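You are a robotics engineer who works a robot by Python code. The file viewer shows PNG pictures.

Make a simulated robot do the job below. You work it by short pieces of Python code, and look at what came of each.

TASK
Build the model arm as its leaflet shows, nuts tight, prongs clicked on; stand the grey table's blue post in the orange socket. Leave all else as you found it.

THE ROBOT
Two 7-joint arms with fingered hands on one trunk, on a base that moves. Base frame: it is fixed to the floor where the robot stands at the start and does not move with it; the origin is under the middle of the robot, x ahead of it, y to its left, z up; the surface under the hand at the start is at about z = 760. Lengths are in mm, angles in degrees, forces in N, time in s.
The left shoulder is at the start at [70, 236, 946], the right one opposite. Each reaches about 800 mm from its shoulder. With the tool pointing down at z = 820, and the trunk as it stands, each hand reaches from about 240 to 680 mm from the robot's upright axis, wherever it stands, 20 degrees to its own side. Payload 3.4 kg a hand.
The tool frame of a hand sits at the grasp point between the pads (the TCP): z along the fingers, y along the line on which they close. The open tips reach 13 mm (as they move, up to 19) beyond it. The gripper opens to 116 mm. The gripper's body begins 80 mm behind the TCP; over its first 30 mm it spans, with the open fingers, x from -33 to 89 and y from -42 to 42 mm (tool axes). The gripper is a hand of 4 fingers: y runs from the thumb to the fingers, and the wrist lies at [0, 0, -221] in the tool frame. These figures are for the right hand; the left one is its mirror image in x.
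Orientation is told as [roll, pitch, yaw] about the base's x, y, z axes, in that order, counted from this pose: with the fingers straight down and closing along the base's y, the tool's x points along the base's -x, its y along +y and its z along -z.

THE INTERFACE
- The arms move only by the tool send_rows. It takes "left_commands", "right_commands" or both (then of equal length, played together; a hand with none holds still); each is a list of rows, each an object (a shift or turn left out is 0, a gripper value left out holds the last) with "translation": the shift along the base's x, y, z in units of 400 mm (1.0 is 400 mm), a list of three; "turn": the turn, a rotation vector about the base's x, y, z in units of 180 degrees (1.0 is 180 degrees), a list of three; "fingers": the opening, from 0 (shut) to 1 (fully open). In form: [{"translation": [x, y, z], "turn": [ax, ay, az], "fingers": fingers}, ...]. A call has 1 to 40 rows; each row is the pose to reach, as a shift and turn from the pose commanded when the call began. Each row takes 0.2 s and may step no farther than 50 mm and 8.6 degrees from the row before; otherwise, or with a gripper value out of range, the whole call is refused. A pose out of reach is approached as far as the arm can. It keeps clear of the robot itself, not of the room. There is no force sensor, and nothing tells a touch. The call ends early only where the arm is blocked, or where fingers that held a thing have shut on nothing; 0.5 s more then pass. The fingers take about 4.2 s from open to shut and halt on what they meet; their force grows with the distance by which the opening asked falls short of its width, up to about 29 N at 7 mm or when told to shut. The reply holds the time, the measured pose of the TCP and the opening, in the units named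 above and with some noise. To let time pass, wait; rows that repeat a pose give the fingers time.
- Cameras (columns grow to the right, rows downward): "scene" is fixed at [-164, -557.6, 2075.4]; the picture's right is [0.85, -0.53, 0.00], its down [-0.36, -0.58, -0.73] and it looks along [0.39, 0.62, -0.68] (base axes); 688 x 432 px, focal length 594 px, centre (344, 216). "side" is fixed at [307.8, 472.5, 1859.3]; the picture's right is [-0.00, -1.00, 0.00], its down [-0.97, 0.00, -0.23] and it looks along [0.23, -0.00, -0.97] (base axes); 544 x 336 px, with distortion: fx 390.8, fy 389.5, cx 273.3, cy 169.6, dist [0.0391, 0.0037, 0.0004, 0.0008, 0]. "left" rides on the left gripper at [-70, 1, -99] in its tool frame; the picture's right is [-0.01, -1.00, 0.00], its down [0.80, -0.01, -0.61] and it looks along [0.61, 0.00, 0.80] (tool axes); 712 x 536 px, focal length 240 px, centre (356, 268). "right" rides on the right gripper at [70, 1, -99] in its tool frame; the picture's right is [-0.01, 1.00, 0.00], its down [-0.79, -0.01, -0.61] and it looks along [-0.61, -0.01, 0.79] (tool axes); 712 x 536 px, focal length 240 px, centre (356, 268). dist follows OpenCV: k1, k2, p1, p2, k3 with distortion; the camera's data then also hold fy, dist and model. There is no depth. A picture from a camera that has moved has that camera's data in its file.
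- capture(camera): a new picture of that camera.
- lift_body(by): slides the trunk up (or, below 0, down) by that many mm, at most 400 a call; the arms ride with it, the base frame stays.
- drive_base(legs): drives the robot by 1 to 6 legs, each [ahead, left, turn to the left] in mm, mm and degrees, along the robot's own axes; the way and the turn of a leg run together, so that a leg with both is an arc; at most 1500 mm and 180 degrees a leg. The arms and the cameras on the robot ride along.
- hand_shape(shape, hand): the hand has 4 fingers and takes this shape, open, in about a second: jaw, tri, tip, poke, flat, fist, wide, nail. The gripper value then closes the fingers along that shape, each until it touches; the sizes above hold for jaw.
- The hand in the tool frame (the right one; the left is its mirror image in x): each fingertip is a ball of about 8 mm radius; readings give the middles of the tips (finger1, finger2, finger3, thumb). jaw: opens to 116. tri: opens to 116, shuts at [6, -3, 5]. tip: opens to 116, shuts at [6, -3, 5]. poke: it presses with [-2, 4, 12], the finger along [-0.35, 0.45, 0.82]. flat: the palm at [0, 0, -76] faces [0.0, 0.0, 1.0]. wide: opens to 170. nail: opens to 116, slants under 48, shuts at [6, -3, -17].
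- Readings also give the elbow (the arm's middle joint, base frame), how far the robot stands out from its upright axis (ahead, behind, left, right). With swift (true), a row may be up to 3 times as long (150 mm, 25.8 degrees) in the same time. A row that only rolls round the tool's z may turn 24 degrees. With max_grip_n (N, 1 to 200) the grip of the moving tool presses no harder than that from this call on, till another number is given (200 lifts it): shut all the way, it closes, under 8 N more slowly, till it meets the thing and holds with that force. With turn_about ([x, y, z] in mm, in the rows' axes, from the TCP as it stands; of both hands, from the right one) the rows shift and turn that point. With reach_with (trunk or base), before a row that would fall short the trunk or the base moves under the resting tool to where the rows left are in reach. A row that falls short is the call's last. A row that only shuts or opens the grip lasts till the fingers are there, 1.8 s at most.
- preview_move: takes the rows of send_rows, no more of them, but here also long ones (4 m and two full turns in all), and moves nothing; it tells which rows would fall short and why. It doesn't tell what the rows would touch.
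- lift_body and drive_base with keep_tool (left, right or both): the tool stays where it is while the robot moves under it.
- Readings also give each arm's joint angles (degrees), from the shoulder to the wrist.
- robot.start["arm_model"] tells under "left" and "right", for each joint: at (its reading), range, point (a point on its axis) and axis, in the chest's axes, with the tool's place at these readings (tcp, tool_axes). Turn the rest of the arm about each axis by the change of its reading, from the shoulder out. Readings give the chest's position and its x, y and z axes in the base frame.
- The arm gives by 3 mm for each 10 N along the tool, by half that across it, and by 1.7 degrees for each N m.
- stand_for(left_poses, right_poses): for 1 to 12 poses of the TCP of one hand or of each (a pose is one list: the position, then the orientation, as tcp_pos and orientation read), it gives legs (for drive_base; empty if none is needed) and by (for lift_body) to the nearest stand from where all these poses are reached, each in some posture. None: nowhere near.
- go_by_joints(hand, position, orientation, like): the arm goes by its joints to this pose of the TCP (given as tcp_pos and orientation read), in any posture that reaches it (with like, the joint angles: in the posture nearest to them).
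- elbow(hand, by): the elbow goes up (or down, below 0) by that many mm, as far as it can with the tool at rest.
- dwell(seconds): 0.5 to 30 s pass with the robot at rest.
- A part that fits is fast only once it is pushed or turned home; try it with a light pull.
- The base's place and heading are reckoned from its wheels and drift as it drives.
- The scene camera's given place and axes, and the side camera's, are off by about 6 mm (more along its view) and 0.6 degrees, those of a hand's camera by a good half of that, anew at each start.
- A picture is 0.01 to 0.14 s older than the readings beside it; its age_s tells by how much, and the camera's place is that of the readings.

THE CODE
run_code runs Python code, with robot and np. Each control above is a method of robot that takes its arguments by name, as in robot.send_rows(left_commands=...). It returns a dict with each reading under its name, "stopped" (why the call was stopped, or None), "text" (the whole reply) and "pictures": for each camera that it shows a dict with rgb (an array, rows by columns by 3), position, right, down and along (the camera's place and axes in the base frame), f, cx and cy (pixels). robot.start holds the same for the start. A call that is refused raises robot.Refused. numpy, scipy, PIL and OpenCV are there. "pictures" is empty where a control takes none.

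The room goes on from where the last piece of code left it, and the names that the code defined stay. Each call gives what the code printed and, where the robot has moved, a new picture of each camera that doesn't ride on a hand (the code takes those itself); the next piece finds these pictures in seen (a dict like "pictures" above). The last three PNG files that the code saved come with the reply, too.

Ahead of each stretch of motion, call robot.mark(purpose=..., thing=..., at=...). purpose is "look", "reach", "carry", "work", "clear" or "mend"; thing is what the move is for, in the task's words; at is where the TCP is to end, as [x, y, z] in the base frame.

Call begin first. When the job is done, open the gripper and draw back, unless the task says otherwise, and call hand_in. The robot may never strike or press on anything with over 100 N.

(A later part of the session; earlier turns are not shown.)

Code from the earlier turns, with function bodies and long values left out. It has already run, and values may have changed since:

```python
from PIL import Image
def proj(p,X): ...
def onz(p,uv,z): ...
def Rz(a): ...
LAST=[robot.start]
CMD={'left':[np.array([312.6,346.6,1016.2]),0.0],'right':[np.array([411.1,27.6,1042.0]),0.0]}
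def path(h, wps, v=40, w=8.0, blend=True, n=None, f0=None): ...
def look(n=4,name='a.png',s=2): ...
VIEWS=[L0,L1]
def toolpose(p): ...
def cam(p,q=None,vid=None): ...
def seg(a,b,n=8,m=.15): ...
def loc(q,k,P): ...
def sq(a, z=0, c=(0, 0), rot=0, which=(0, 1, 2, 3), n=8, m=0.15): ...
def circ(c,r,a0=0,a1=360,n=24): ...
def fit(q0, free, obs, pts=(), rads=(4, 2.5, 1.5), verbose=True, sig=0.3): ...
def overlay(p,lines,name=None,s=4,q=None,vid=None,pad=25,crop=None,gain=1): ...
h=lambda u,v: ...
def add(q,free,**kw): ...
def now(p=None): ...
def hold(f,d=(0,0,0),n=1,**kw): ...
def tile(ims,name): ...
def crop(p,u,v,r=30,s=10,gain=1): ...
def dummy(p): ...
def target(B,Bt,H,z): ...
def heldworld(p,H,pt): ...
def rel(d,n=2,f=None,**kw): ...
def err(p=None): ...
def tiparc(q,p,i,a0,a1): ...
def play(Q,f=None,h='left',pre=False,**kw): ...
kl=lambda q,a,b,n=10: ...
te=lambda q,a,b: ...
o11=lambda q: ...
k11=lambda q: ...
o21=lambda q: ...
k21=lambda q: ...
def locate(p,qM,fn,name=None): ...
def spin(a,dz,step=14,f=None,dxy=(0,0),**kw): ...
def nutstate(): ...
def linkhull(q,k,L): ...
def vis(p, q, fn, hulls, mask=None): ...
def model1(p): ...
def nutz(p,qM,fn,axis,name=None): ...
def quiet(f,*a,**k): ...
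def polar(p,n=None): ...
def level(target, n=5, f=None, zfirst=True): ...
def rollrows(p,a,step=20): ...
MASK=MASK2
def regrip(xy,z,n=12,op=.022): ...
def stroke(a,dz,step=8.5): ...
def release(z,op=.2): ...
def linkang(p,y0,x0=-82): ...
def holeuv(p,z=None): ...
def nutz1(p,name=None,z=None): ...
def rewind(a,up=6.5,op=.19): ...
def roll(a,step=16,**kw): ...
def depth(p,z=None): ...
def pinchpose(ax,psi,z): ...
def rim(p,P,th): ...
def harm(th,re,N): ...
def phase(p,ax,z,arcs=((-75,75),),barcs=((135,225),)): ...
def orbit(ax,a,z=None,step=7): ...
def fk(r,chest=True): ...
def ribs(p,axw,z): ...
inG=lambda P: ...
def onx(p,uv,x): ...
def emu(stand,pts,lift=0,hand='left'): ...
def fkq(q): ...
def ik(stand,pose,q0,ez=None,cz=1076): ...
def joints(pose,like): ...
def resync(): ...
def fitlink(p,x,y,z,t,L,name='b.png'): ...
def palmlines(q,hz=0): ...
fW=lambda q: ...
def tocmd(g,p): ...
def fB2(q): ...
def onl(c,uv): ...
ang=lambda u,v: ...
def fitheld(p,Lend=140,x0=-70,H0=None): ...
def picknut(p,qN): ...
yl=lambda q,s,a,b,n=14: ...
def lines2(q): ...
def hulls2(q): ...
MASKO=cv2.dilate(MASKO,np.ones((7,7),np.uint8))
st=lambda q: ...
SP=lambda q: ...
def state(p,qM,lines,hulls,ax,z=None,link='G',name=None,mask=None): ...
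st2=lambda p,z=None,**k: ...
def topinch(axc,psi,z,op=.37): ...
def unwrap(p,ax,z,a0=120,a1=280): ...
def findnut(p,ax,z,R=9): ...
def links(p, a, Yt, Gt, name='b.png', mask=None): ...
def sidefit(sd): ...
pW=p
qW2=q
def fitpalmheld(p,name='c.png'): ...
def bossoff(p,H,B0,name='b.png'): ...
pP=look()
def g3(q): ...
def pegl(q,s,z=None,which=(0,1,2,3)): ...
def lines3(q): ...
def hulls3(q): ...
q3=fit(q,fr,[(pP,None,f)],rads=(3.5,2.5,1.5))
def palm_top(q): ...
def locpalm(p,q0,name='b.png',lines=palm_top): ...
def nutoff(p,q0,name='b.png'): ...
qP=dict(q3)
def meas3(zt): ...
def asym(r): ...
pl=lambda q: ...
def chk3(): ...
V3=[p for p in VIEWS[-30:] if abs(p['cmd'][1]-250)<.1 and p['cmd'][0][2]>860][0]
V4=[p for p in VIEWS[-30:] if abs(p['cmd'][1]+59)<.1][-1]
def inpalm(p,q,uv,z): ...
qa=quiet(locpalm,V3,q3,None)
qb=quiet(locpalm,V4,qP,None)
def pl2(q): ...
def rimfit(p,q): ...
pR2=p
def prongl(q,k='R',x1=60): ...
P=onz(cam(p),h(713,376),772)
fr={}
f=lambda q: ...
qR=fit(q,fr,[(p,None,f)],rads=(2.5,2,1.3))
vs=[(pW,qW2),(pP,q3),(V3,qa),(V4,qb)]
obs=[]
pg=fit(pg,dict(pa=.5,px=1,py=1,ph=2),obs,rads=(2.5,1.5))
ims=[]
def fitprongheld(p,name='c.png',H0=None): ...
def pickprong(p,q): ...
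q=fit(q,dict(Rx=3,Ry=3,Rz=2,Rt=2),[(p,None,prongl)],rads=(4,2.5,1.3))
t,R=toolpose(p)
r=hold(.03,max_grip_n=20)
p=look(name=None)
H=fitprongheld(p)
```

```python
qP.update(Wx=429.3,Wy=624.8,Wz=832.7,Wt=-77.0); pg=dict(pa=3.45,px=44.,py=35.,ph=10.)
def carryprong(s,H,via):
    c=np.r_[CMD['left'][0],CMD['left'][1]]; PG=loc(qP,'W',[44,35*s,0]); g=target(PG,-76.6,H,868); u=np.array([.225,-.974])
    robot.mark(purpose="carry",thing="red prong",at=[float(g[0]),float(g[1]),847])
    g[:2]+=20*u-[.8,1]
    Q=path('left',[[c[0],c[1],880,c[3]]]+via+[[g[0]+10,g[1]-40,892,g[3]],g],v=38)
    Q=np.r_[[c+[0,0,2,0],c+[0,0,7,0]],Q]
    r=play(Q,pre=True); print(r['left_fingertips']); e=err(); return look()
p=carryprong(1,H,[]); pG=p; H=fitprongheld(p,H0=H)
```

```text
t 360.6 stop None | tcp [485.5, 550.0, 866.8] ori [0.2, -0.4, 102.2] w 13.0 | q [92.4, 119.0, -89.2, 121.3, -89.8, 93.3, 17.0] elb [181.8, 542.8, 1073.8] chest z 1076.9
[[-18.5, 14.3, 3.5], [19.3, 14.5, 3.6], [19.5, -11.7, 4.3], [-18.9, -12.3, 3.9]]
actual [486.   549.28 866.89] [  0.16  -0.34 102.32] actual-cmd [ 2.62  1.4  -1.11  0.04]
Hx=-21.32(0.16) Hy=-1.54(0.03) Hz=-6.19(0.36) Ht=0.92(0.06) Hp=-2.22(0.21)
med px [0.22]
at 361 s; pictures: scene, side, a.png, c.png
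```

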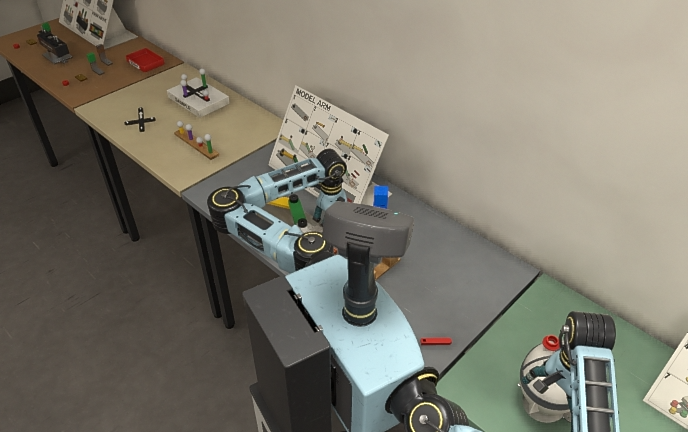

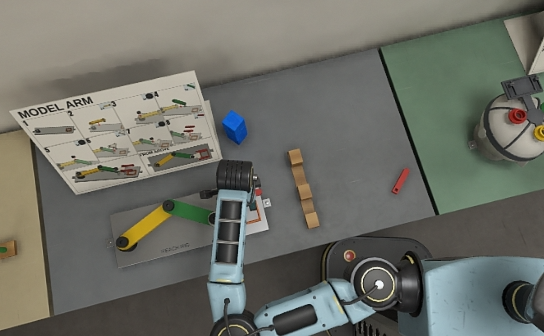

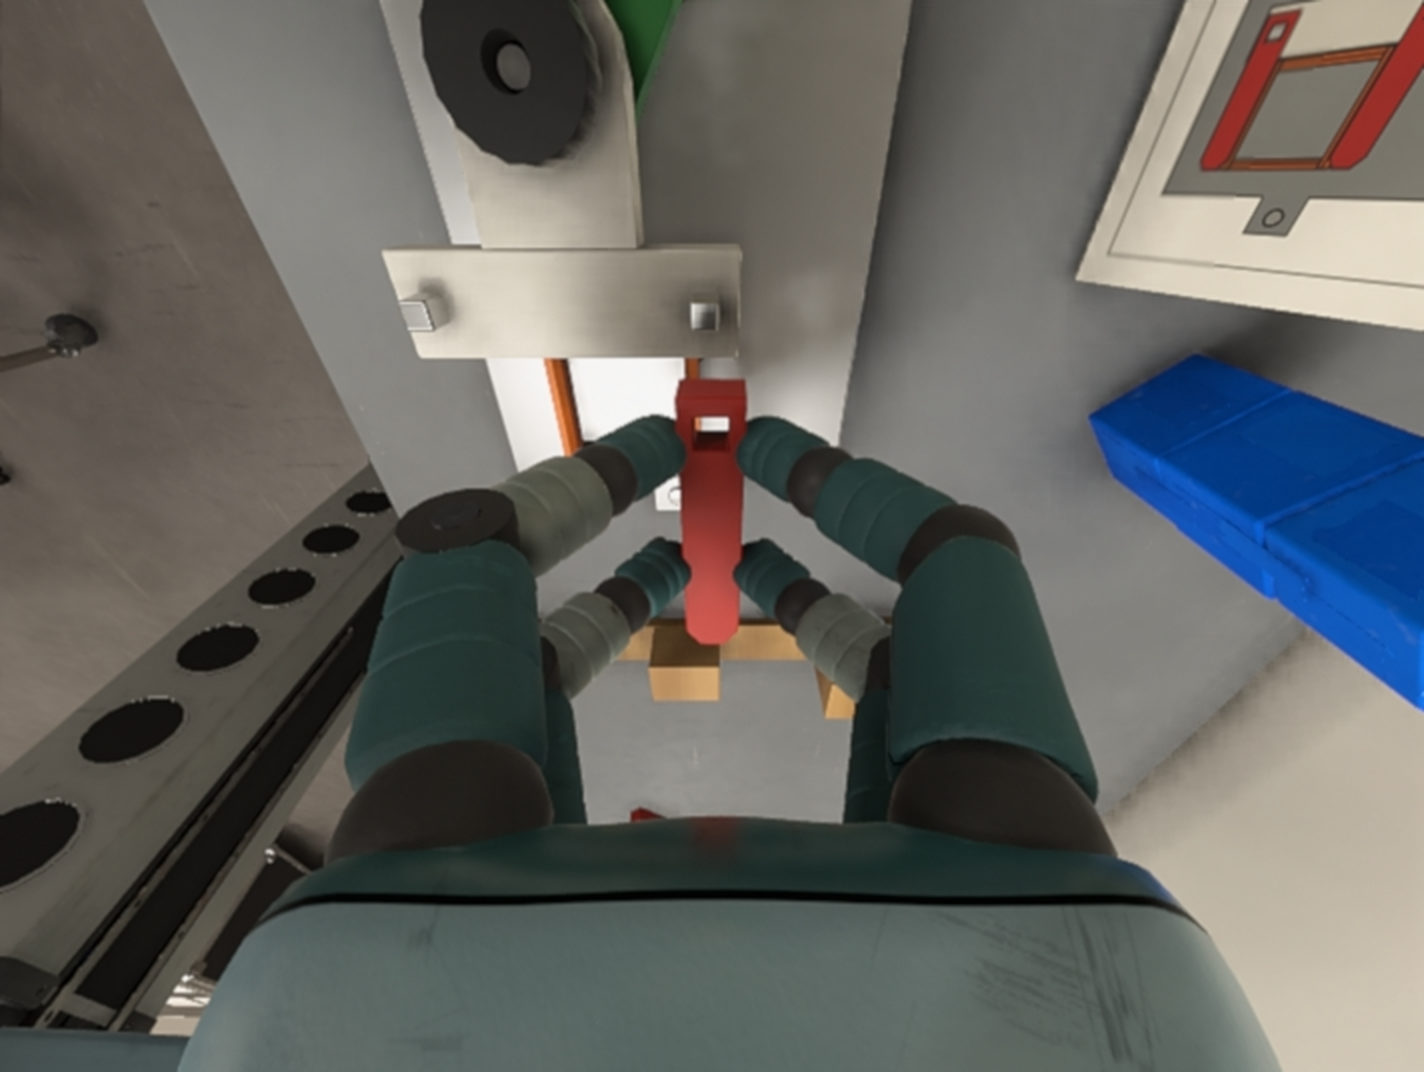

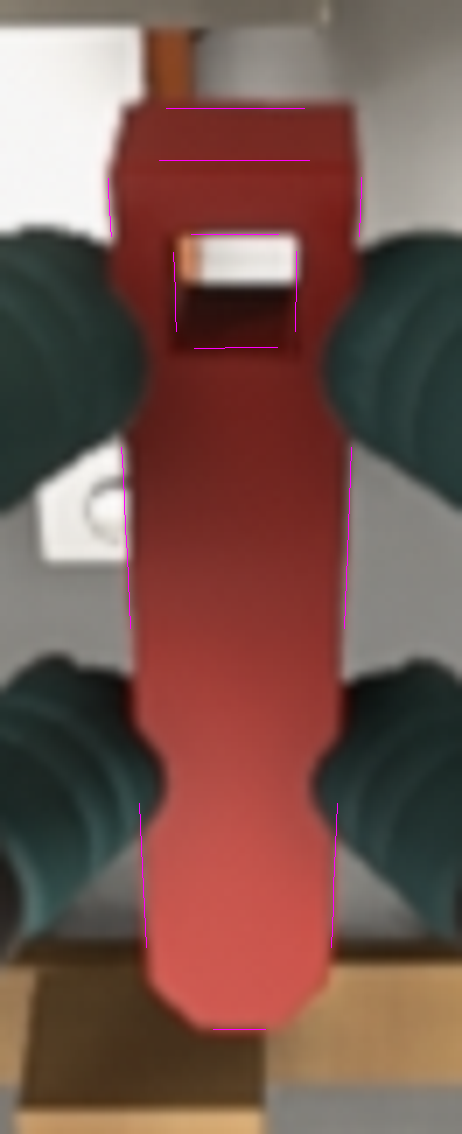

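```python
H=fitprongheld(VIEWS[-2],None); H['th']=H['rh']
def pl3(q):
    L=[seg([q['c1'],-42,0],[q['c1'],-27,0],6,0),seg([q['c1'],-20,0],[q['c1'],20,0],10,0),seg([32,q['cw'],0],[56,q['cw'],0]),seg([32,-q['cw'],0],[39,-q['cw'],0],5,0),seg([51,-q['cw'],0],[56,-q['cw'],0],3,0),seg([17,-q['b'],0],[29,-q['b'],0],6,0),seg([q['c0'],-43,0],[q['c0'],-28,0],6,0),seg([q['c0'],22,0],[q['c0'],42,0],6,0)]
    return [loc(q,'W',l) for l in L]
q=locpalm(pG,qP,None,pl3); qq=dict(q,**pg); overlay(pG,pl3(q)+pegl(qq,1)+pegl(qq,-1)+[loc(q,'W',circ([0,-.3,14.2],4.15))],'b.png',s=8,pad=10)
PG=loc(q,'W',[44,35,10]); print(PG,onz(cam(pG),h(704.5,316.5),PG[2]))
g=target(PG,-76.7,H,PG[2]+3.0+H['rh']-H['Hz']); gc=tocmd(g,pG); print(g,gc,CMD['left'])
```

```text
Hx=-22.30(0.11) Hy=-1.67(0.03) Hz=-3.48(0.26) Ht=1.12(0.07) Hp=-0.21(0.16)
med px [0.15]
Wx=429.49(0.07) Wy=624.81(0.05) Wz=831.92(0.14) Wt=-76.91(0.06)
med px [0.14]
[473.54677741 589.87562001 841.91551821] [473.78266459 589.99952052 841.91551821]
[479.8875848  568.43038907 859.20912555 102.17975646] [476.77495755 567.75185867 860.31922891 102.13731238] [array([483.37902536, 547.88687256, 868.        ]), np.float64(102.27975645882583)]
at 361 s; pictures: b.png
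```

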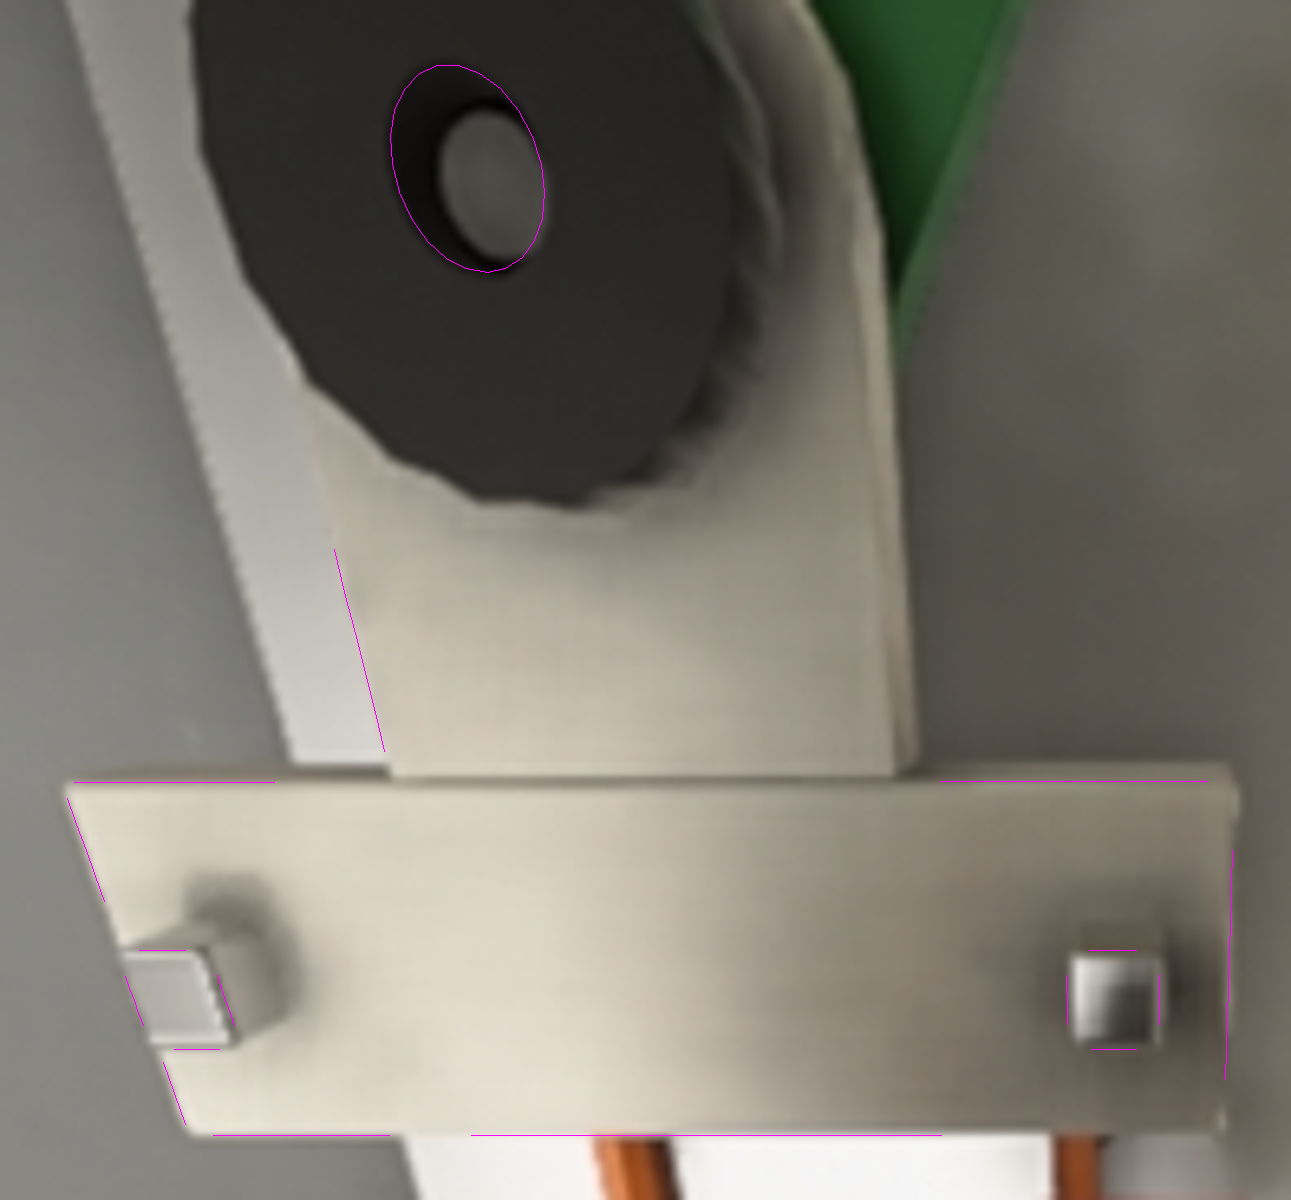

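```python
gc=gc+[.9,-.8,-.5,0]
Q=path('left',[[gc[0],gc[1]-2,gc[2]+3,gc[3]],gc],v=10); play(Q); e=err(); p=look(name=None)
def pl4(q,s=1):
    L=[seg([q['c1'],-s*42,0],[q['c1'],-s*15,0],6,0),seg([32,s*q['cw'],0],[37,s*q['cw'],0],4,0),seg([32,-s*q['cw'],0],[39,-s*q['cw'],0],5,0),seg([22,-s*q['b'],0],[29,-s*q['b'],0],4,0),seg([q['c0'],-s*43,0],[q['c0'],-s*22,0],8,0),seg([q['c0'],s*21,0],[q['c0'],s*42,0],8,0),circ([0,-.3,14.2],4.15,0,360,20)]
    return [loc(q,'W',l) for l in L]
def pegoff(p,H,s,name='b.png'):
    f=vis(p,qP,lambda q:[(l,()) for l in pl4(q,s)],[],MASK|MASKO); q=locpalm(p,qP,None,f); qq=dict(q,**pg); PG=loc(q,'W',[44,35.1*s,10]); hb=heldworld(p,H,[0,0,-H['rh']]); d=PG-hb
    print('peg top - hole bottom',d.round(2),'in palm axes',(Rz(q['Wt']).T@d).round(2),'angle',round(now(p)[1][2]-180+H['Ht']-q['Wt'],2))
    if name:
        overlay(p,f(q)+pegl(qq,-s),name,s=7,pad=30); u,v=proj(cam(p),hb)
        overlay(p,pegl(qq,s)+[np.array([heldworld(p,H,x) for x in l]) for l in sq(4.05,z=-H['rh'],m=.02)],'c.png',s=18,crop=(int(u)-24,int(v)-24,int(u)+24,int(v)+24),gain=1.5)
    return d,q
d,q=pegoff(p,H,1)
```

```text
t 361.9 stop None | tcp [480.1, 567.1, 858.1] ori [0.2, -0.3, 102.2] w 13.0 | q [91.5, 120.2, -90.2, 118.5, -90.4, 91.4, 13.1] elb [176.2, 541.1, 1072.0] chest z 1076.9
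actual [480.24 567.19 858.39] [  0.11  -0.34 102.33] actual-cmd [ 2.57  0.24 -1.43  0.2 ]
Wx=429.19(0.06) Wy=624.92(0.05) Wz=832.24(0.14) Wt=-76.61(0.06)
med px [0.22]
peg top - hole bottom [-0.43  1.5  -2.28] in palm axes [-1.56 -0.07 -2.28] angle 0.06
at 362 s; pictures: scene, side, b.png, c.png
```

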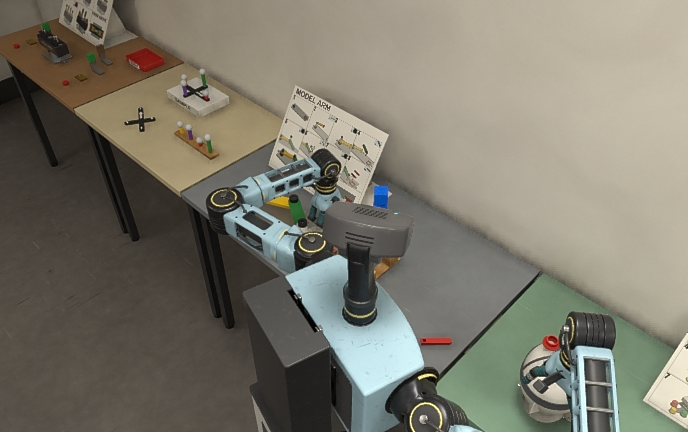

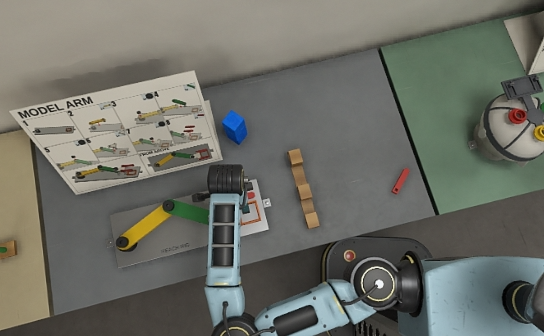

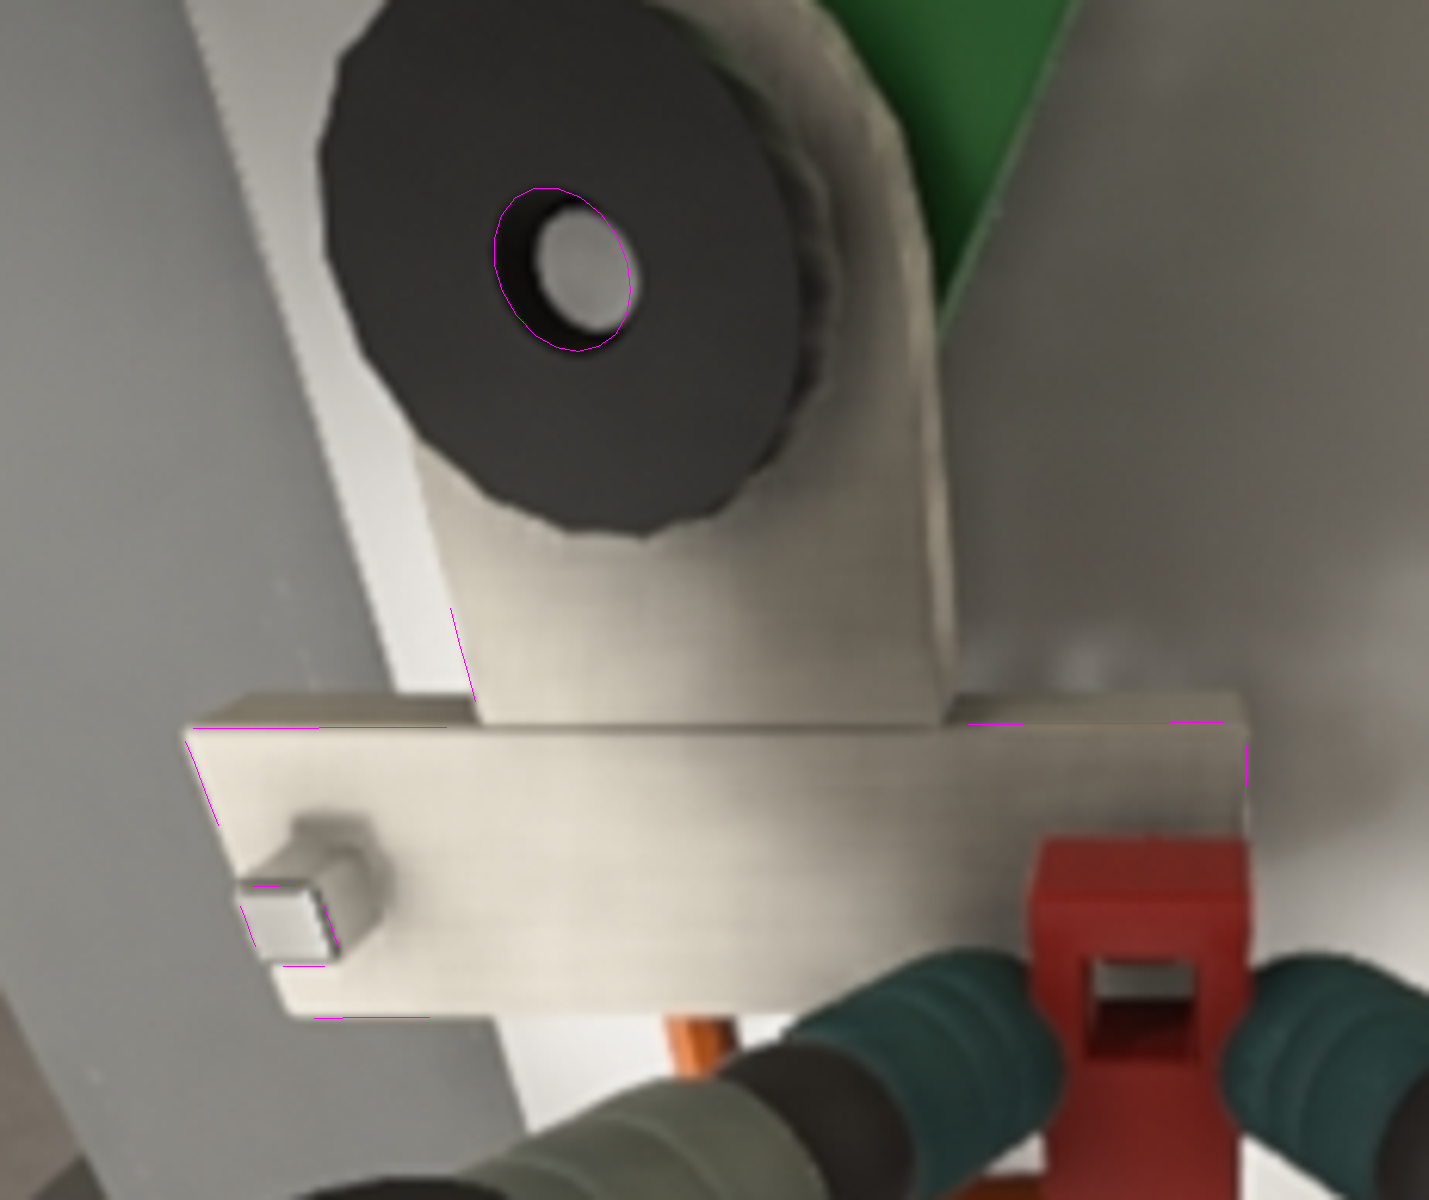

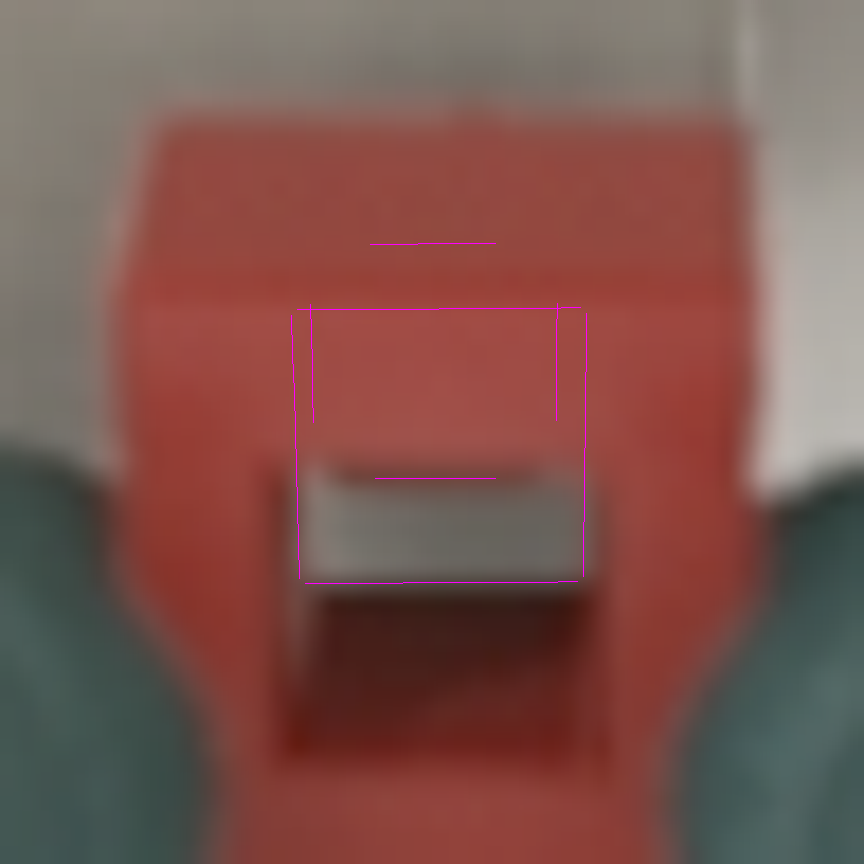

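```python
rel([-.4,1.5,-.8],1); e=err(); p=look(name=None); d,q=pegoff(p,H,1)
```

```text
t 362.5 stop None | tcp [479.7, 570.2, 858.6] ori [0.2, -0.3, 102.2] w 13.1 | q [91.4, 120.3, -90.2, 118.2, -90.4, 91.4, 12.6] elb [179.2, 542.2, 1072.2] chest z 1076.9
actual [479.25 569.96 858.83] [  0.19  -0.27 102.27] actual-cmd [ 1.98  1.51 -0.19  0.13]
Wx=428.38(0.07) Wy=625.05(0.05) Wz=833.02(0.15) Wt=-76.91(0.08)
med px [0.26]
peg top - hole bottom [ 0.16 -1.04 -1.86] in palm axes [ 1.05 -0.08 -1.86] angle 0.3
at 363 s; pictures: scene, side, b.png, c.png
```

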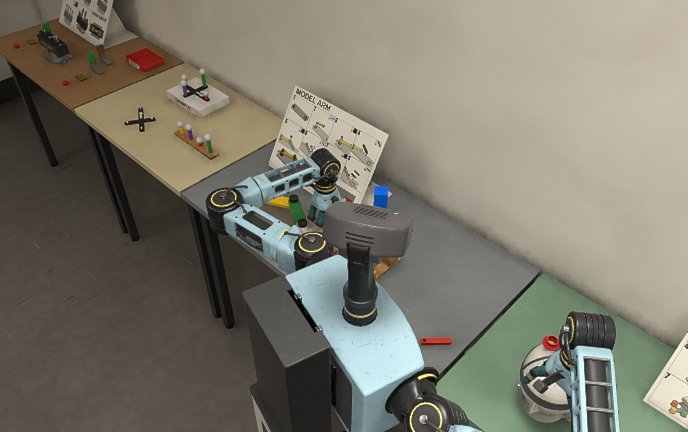

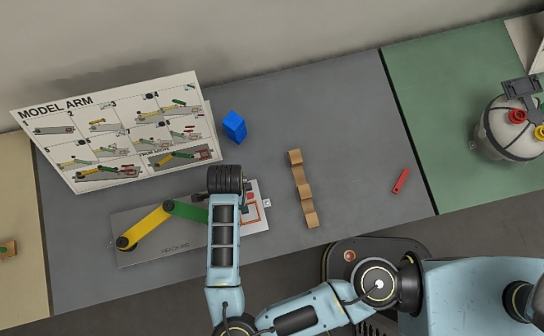

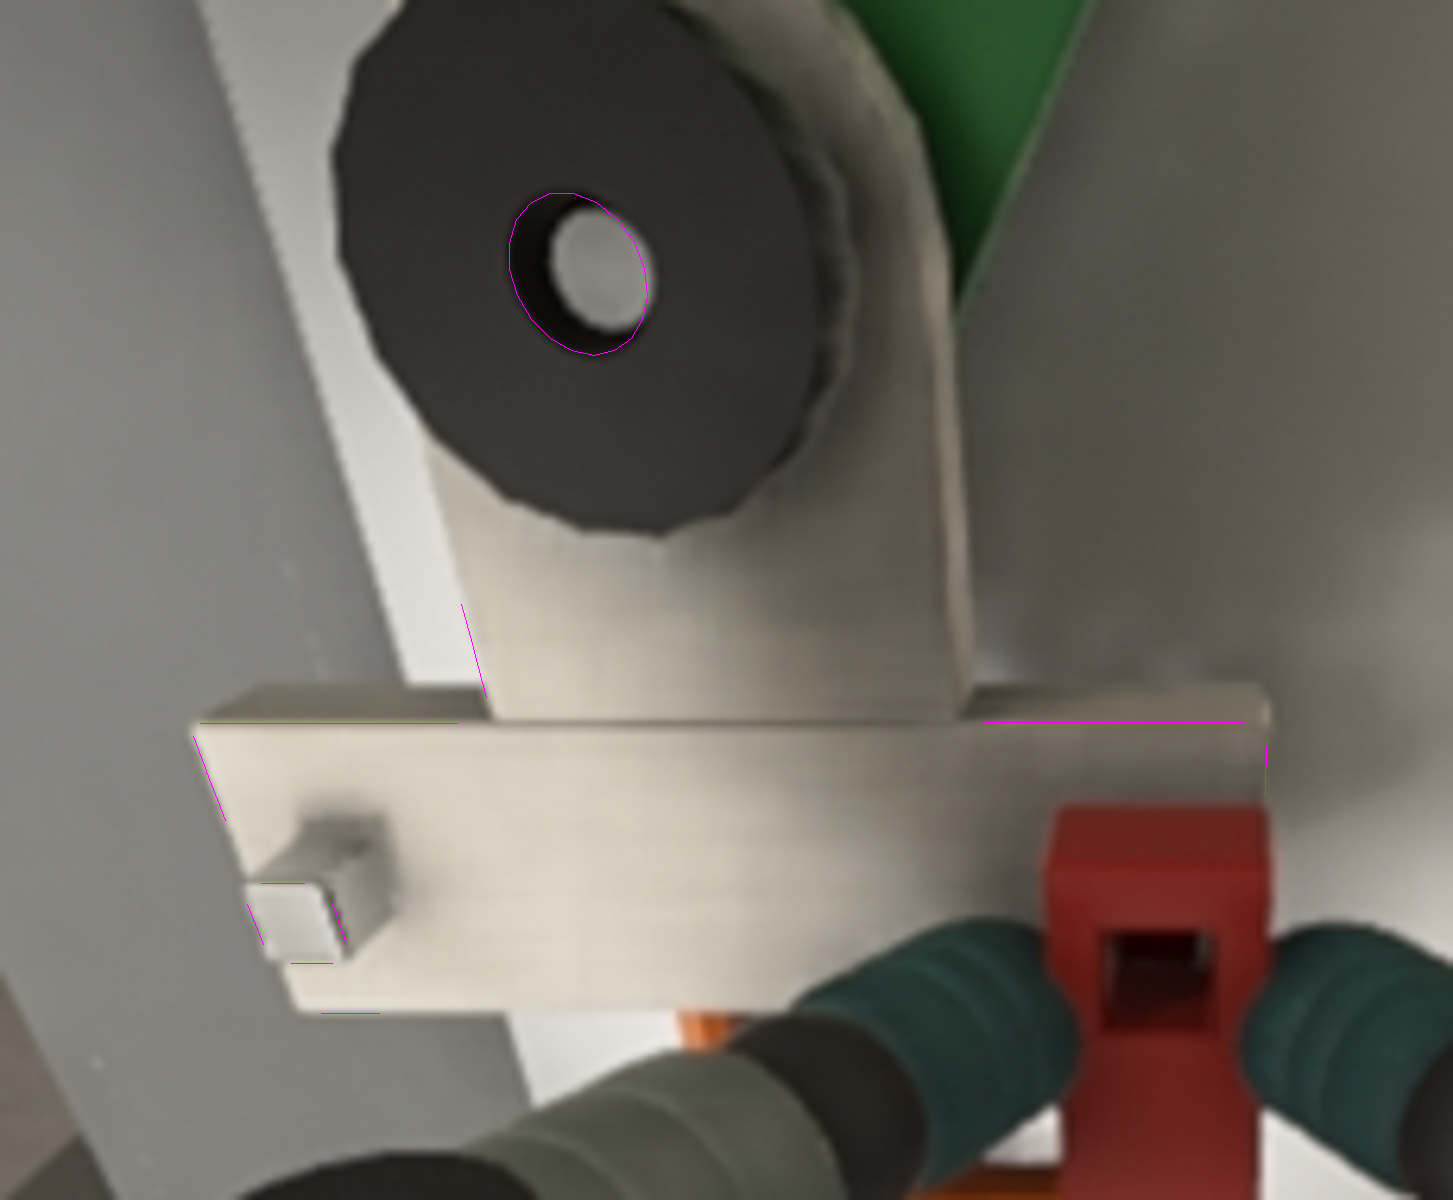

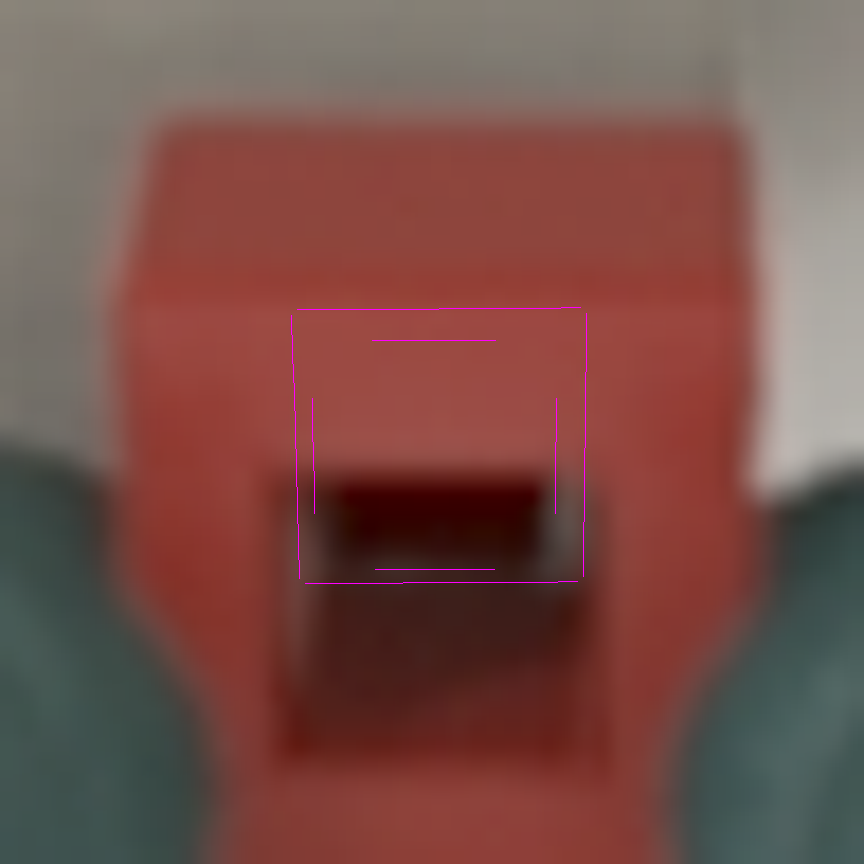

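```python
c=np.r_[CMD['left'][0],CMD['left'][1]]
play([c+[.15,-1.1,z,0] for z in(-.6,-2.4,-4.4)]); e=err(); p=look(name=None); d,q=pegoff(p,H,1); print(LAST[-1]['left_fingertips'])
```

```text
t 363.5 stop None | tcp [477.8, 568.7, 854.0] ori [0.2, -0.4, 102.2] w 12.8 | q [91.1, 120.5, -90.8, 118.5, -90.7, 90.6, 12.8] elb [174.6, 542.2, 1074.4] chest z 1076.9
actual [478.16 568.31 854.87] [  0.12  -0.3  102.37] actual-cmd [0.74 0.96 0.25 0.23]
Wx=428.75(0.07) Wy=624.43(0.05) Wz=833.15(0.16) Wt=-76.69(0.07)
med px [0.25]
peg top - hole bottom [0.95 0.32 1.59] in palm axes [-0.09  1.    1.59] angle 0.18
[[-18.5, 14.3, 3.5], [19.3, 14.5, 3.6], [19.5, -11.7, 4.3], [-18.9, -12.3, 3.9]]
at 363 s; pictures: scene, side, b.png, c.png
```

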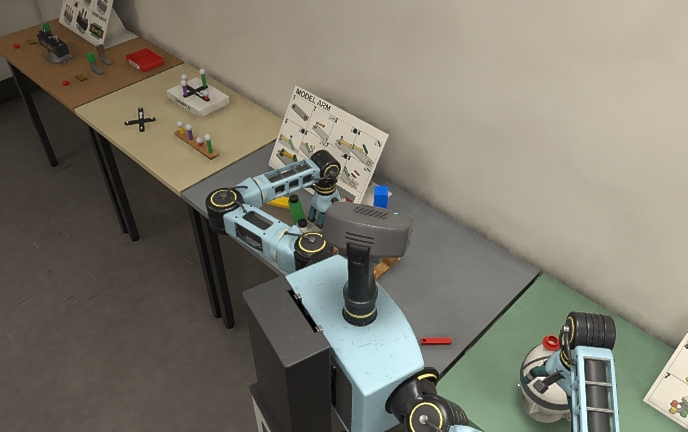

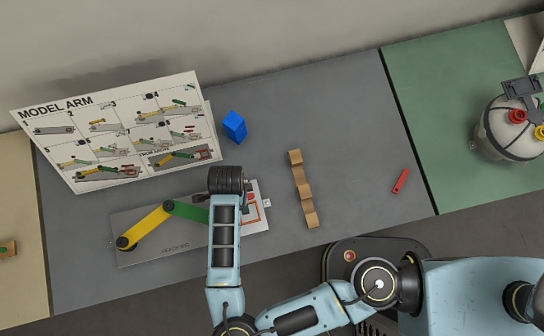

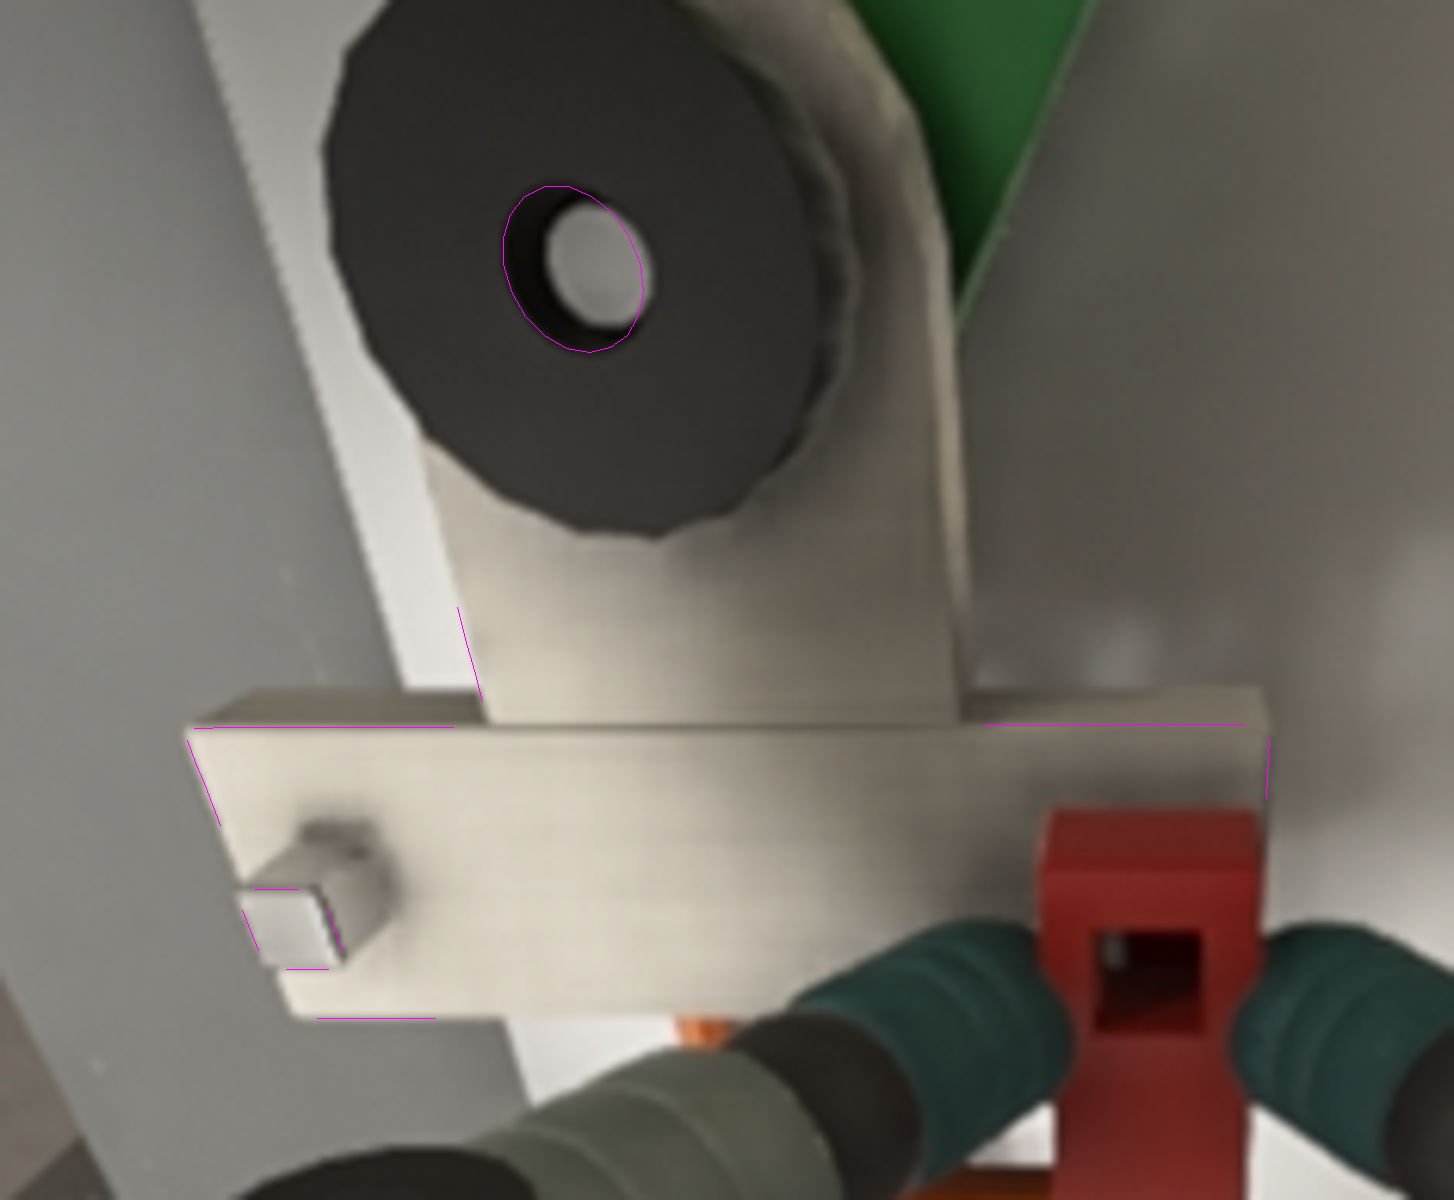

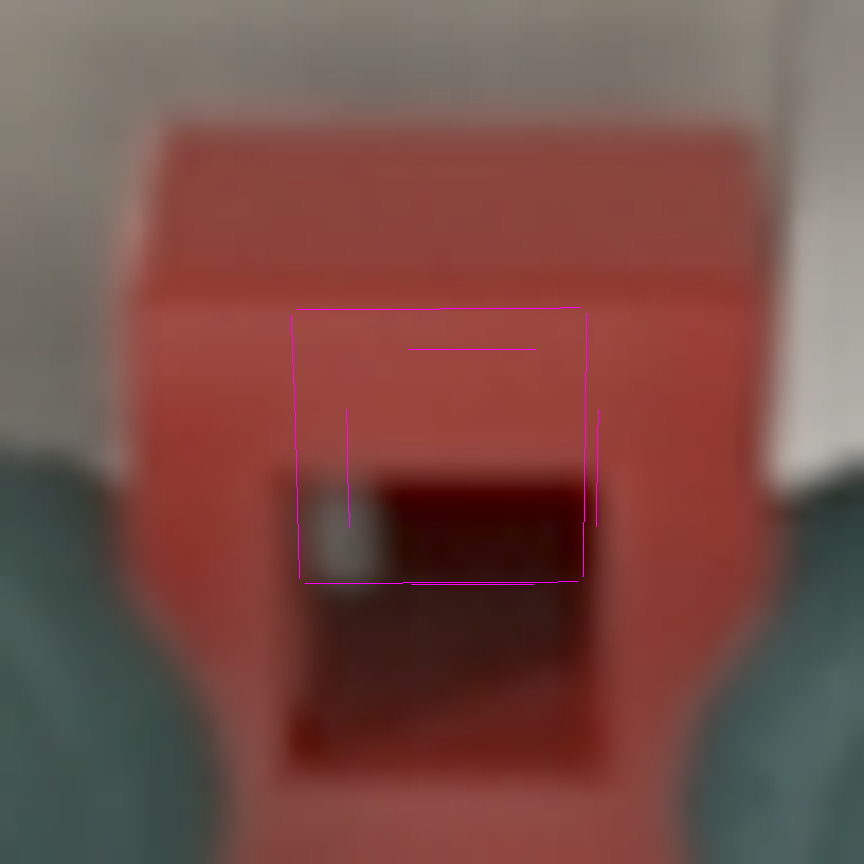

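```python
c=np.r_[CMD['left'][0],CMD['left'][1]]
play([c+[.9,.2,z,0] for z in(-.4,-2.2,-4.4)]); e=err(); p=look(name=None); d,q=pegoff(p,H,1); print(LAST[-1]['left_fingertips']); H1=fitprongheld(p,None,H)
```

```text
t 364.5 stop None | tcp [479.7, 568.2, 849.2] ori [0.2, -0.4, 102.2] w 12.9 | q [90.7, 120.2, -91.4, 118.4, -91.0, 89.7, 12.9] elb [176.2, 543.2, 1073.9] chest z 1076.8
actual [479.54 568.32 849.82] [  0.23  -0.29 102.3 ] actual-cmd [ 1.21  0.77 -0.4   0.16]
Wx=428.75(0.06) Wy=625.12(0.05) Wz=833.26(0.13) Wt=-76.99(0.06)
med px [0.21]
peg top - hole bottom [-0.08  0.25  6.99] in palm axes [-0.26 -0.02  6.99] angle 0.41
[[-18.5, 14.3, 3.5], [19.6, 13.1, 4.2], [19.5, -11.7, 4.3], [-18.9, -12.3, 3.9]]
Hx=-21.87(0.13) Hy=-1.31(0.03) Hz=-4.53(0.34) Ht=0.83(0.06) Hp=-1.31(0.20)
med px [0.31]
at 364 s; pictures: scene, side, b.png, c.png
```

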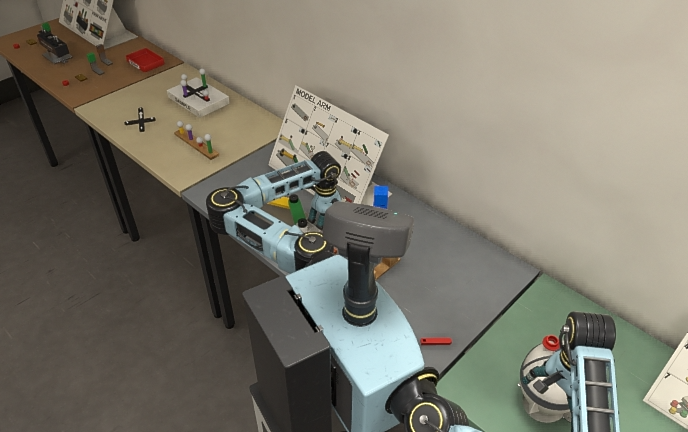

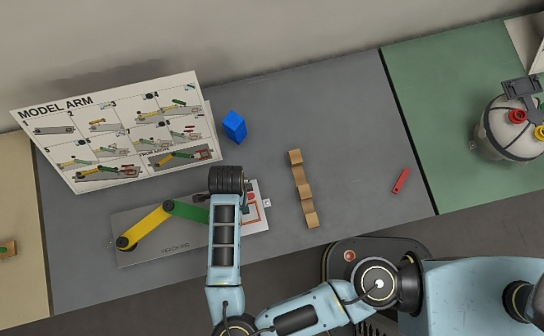

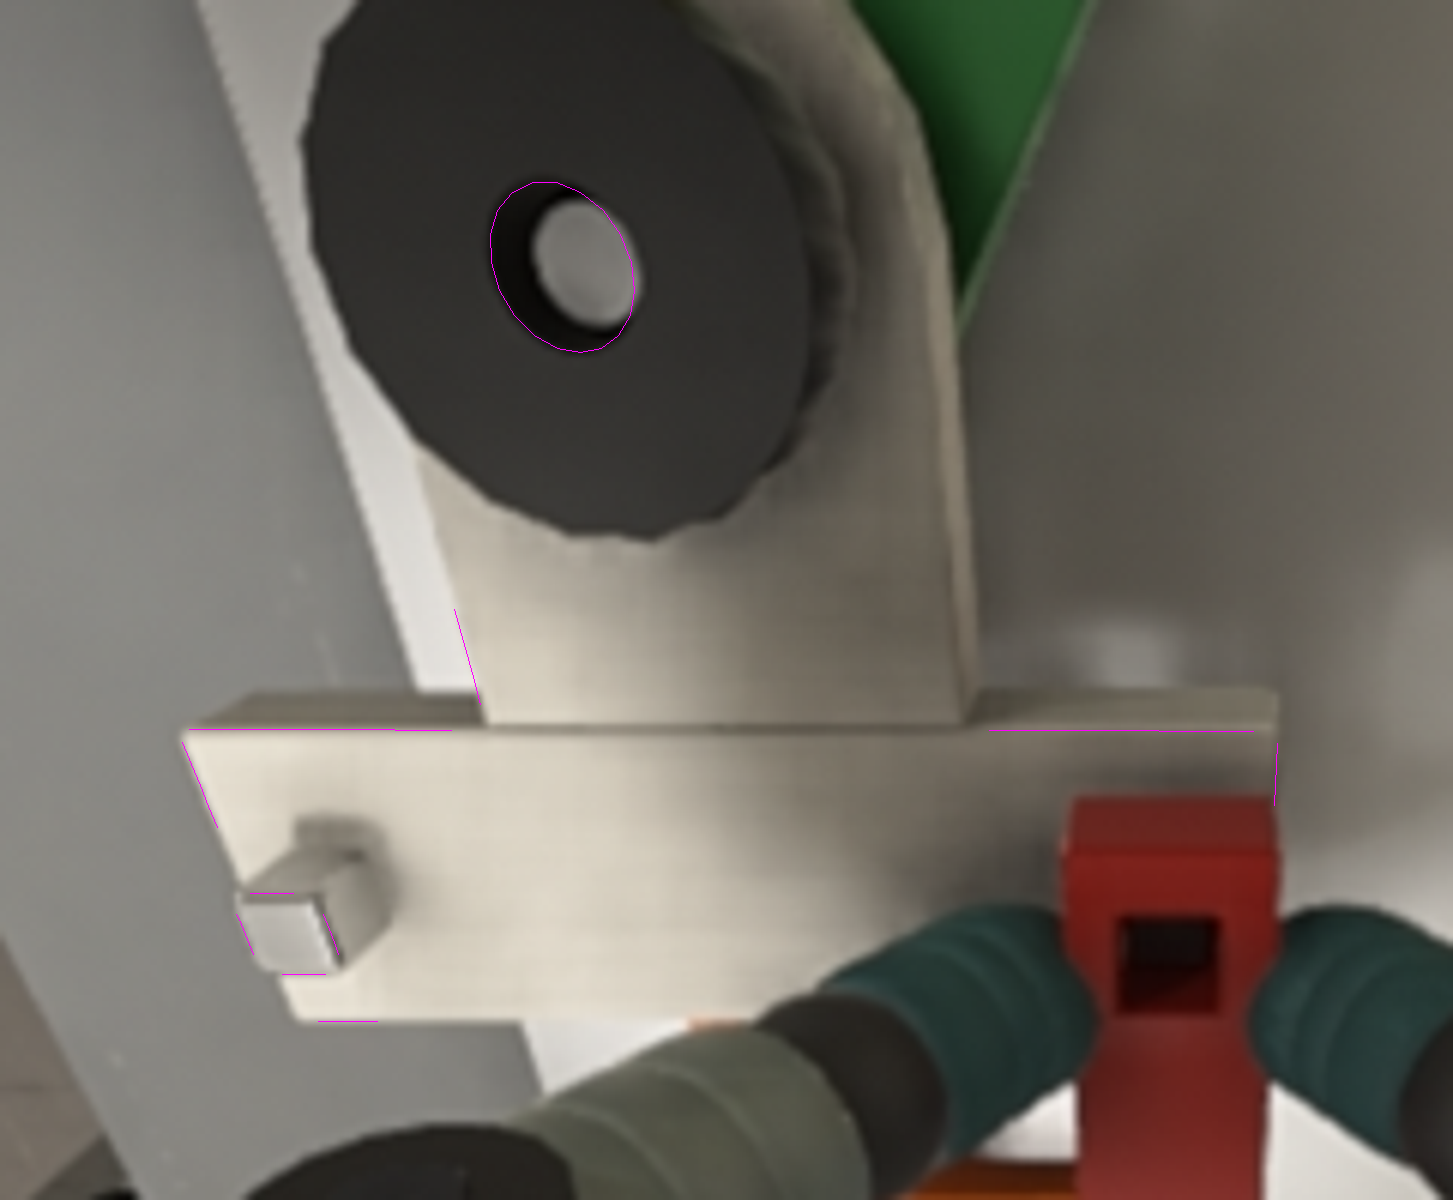

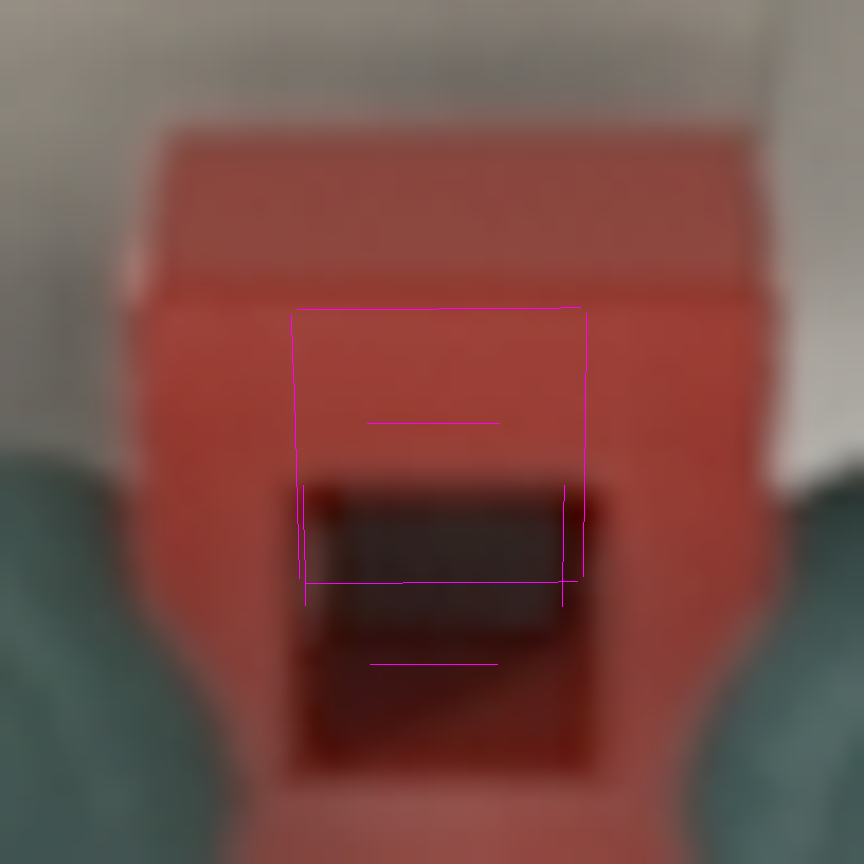

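```python
def pstate(s):
    e=err(); p=look(name=None); d,q=quiet(pegoff,p,H,s); t,R=toolpose(p); H1=quiet(fitprongheld,p,None,H)
    print('tcp over palm',round(t[2]-q['Wz'],2),'peg-hole',(Rz(q['Wt']).T@d).round(2),'in hand',[round(H1[k],2) for k in ('Hx','Hy','Hz','Ht','Hp')],LAST[-1]['left_fingertips']); return p
robot.mark(purpose="work",thing="red prong (press it home)",at=[479.5,568,846])
PS=[p]; rel([0,0,-9],4); PS.append(pstate(1)); tile([crop(p,355,250,80,4.5,1.4) for p in PS],'a.png')
```

```text
t 365.5 stop None | tcp [479.0, 567.8, 845.2] ori [0.0, -0.3, 102.5] w 13.3 | q [90.3, 120.3, -92.2, 118.4, -91.4, 88.5, 12.9] elb [177.3, 540.9, 1071.7] chest z 1076.3
actual [478.89 567.57 844.96] [  0.03  -0.47 102.33] actual-cmd [0.56 0.02 3.74 0.19]
tcp over palm 12.61 peg-hole [-0.78  0.64 11.5 ] in hand [np.float64(-21.06), np.float64(-0.97), np.float64(-5.06), np.float64(0.64), np.float64(-1.54)] [[-18.8, 12.9, 4.3], [19.2, 13.4, 3.2], [19.5, -11.7, 4.3], [-18.9, -12.3, 3.9]]
Traceback (most recent call last):
  File "code133", line 5, in <module>
    PS=[p]; rel([0,0,-9],4); PS.append(pstate(1)); tile([crop(p,355,250,80,4.5,1.4) for p in PS],'a.png')
                                                         ~~~~^^^^^^^^^^^^^^^^^^^^^^
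  File "code14", line 9, in crop
    return Image.fromarray(a).resize((2*r*s,2*r*s),Image.BICUBIC)
           ~~~~~~~~~~~~~~~~~~~~~~~~~^^^^^^^^^^^^^^^^^^^^^^^^^^^^^
TypeError: 'float' object cannot be interpreted as an integer
at 366 s; pictures: scene, side, b.png, c.png
```

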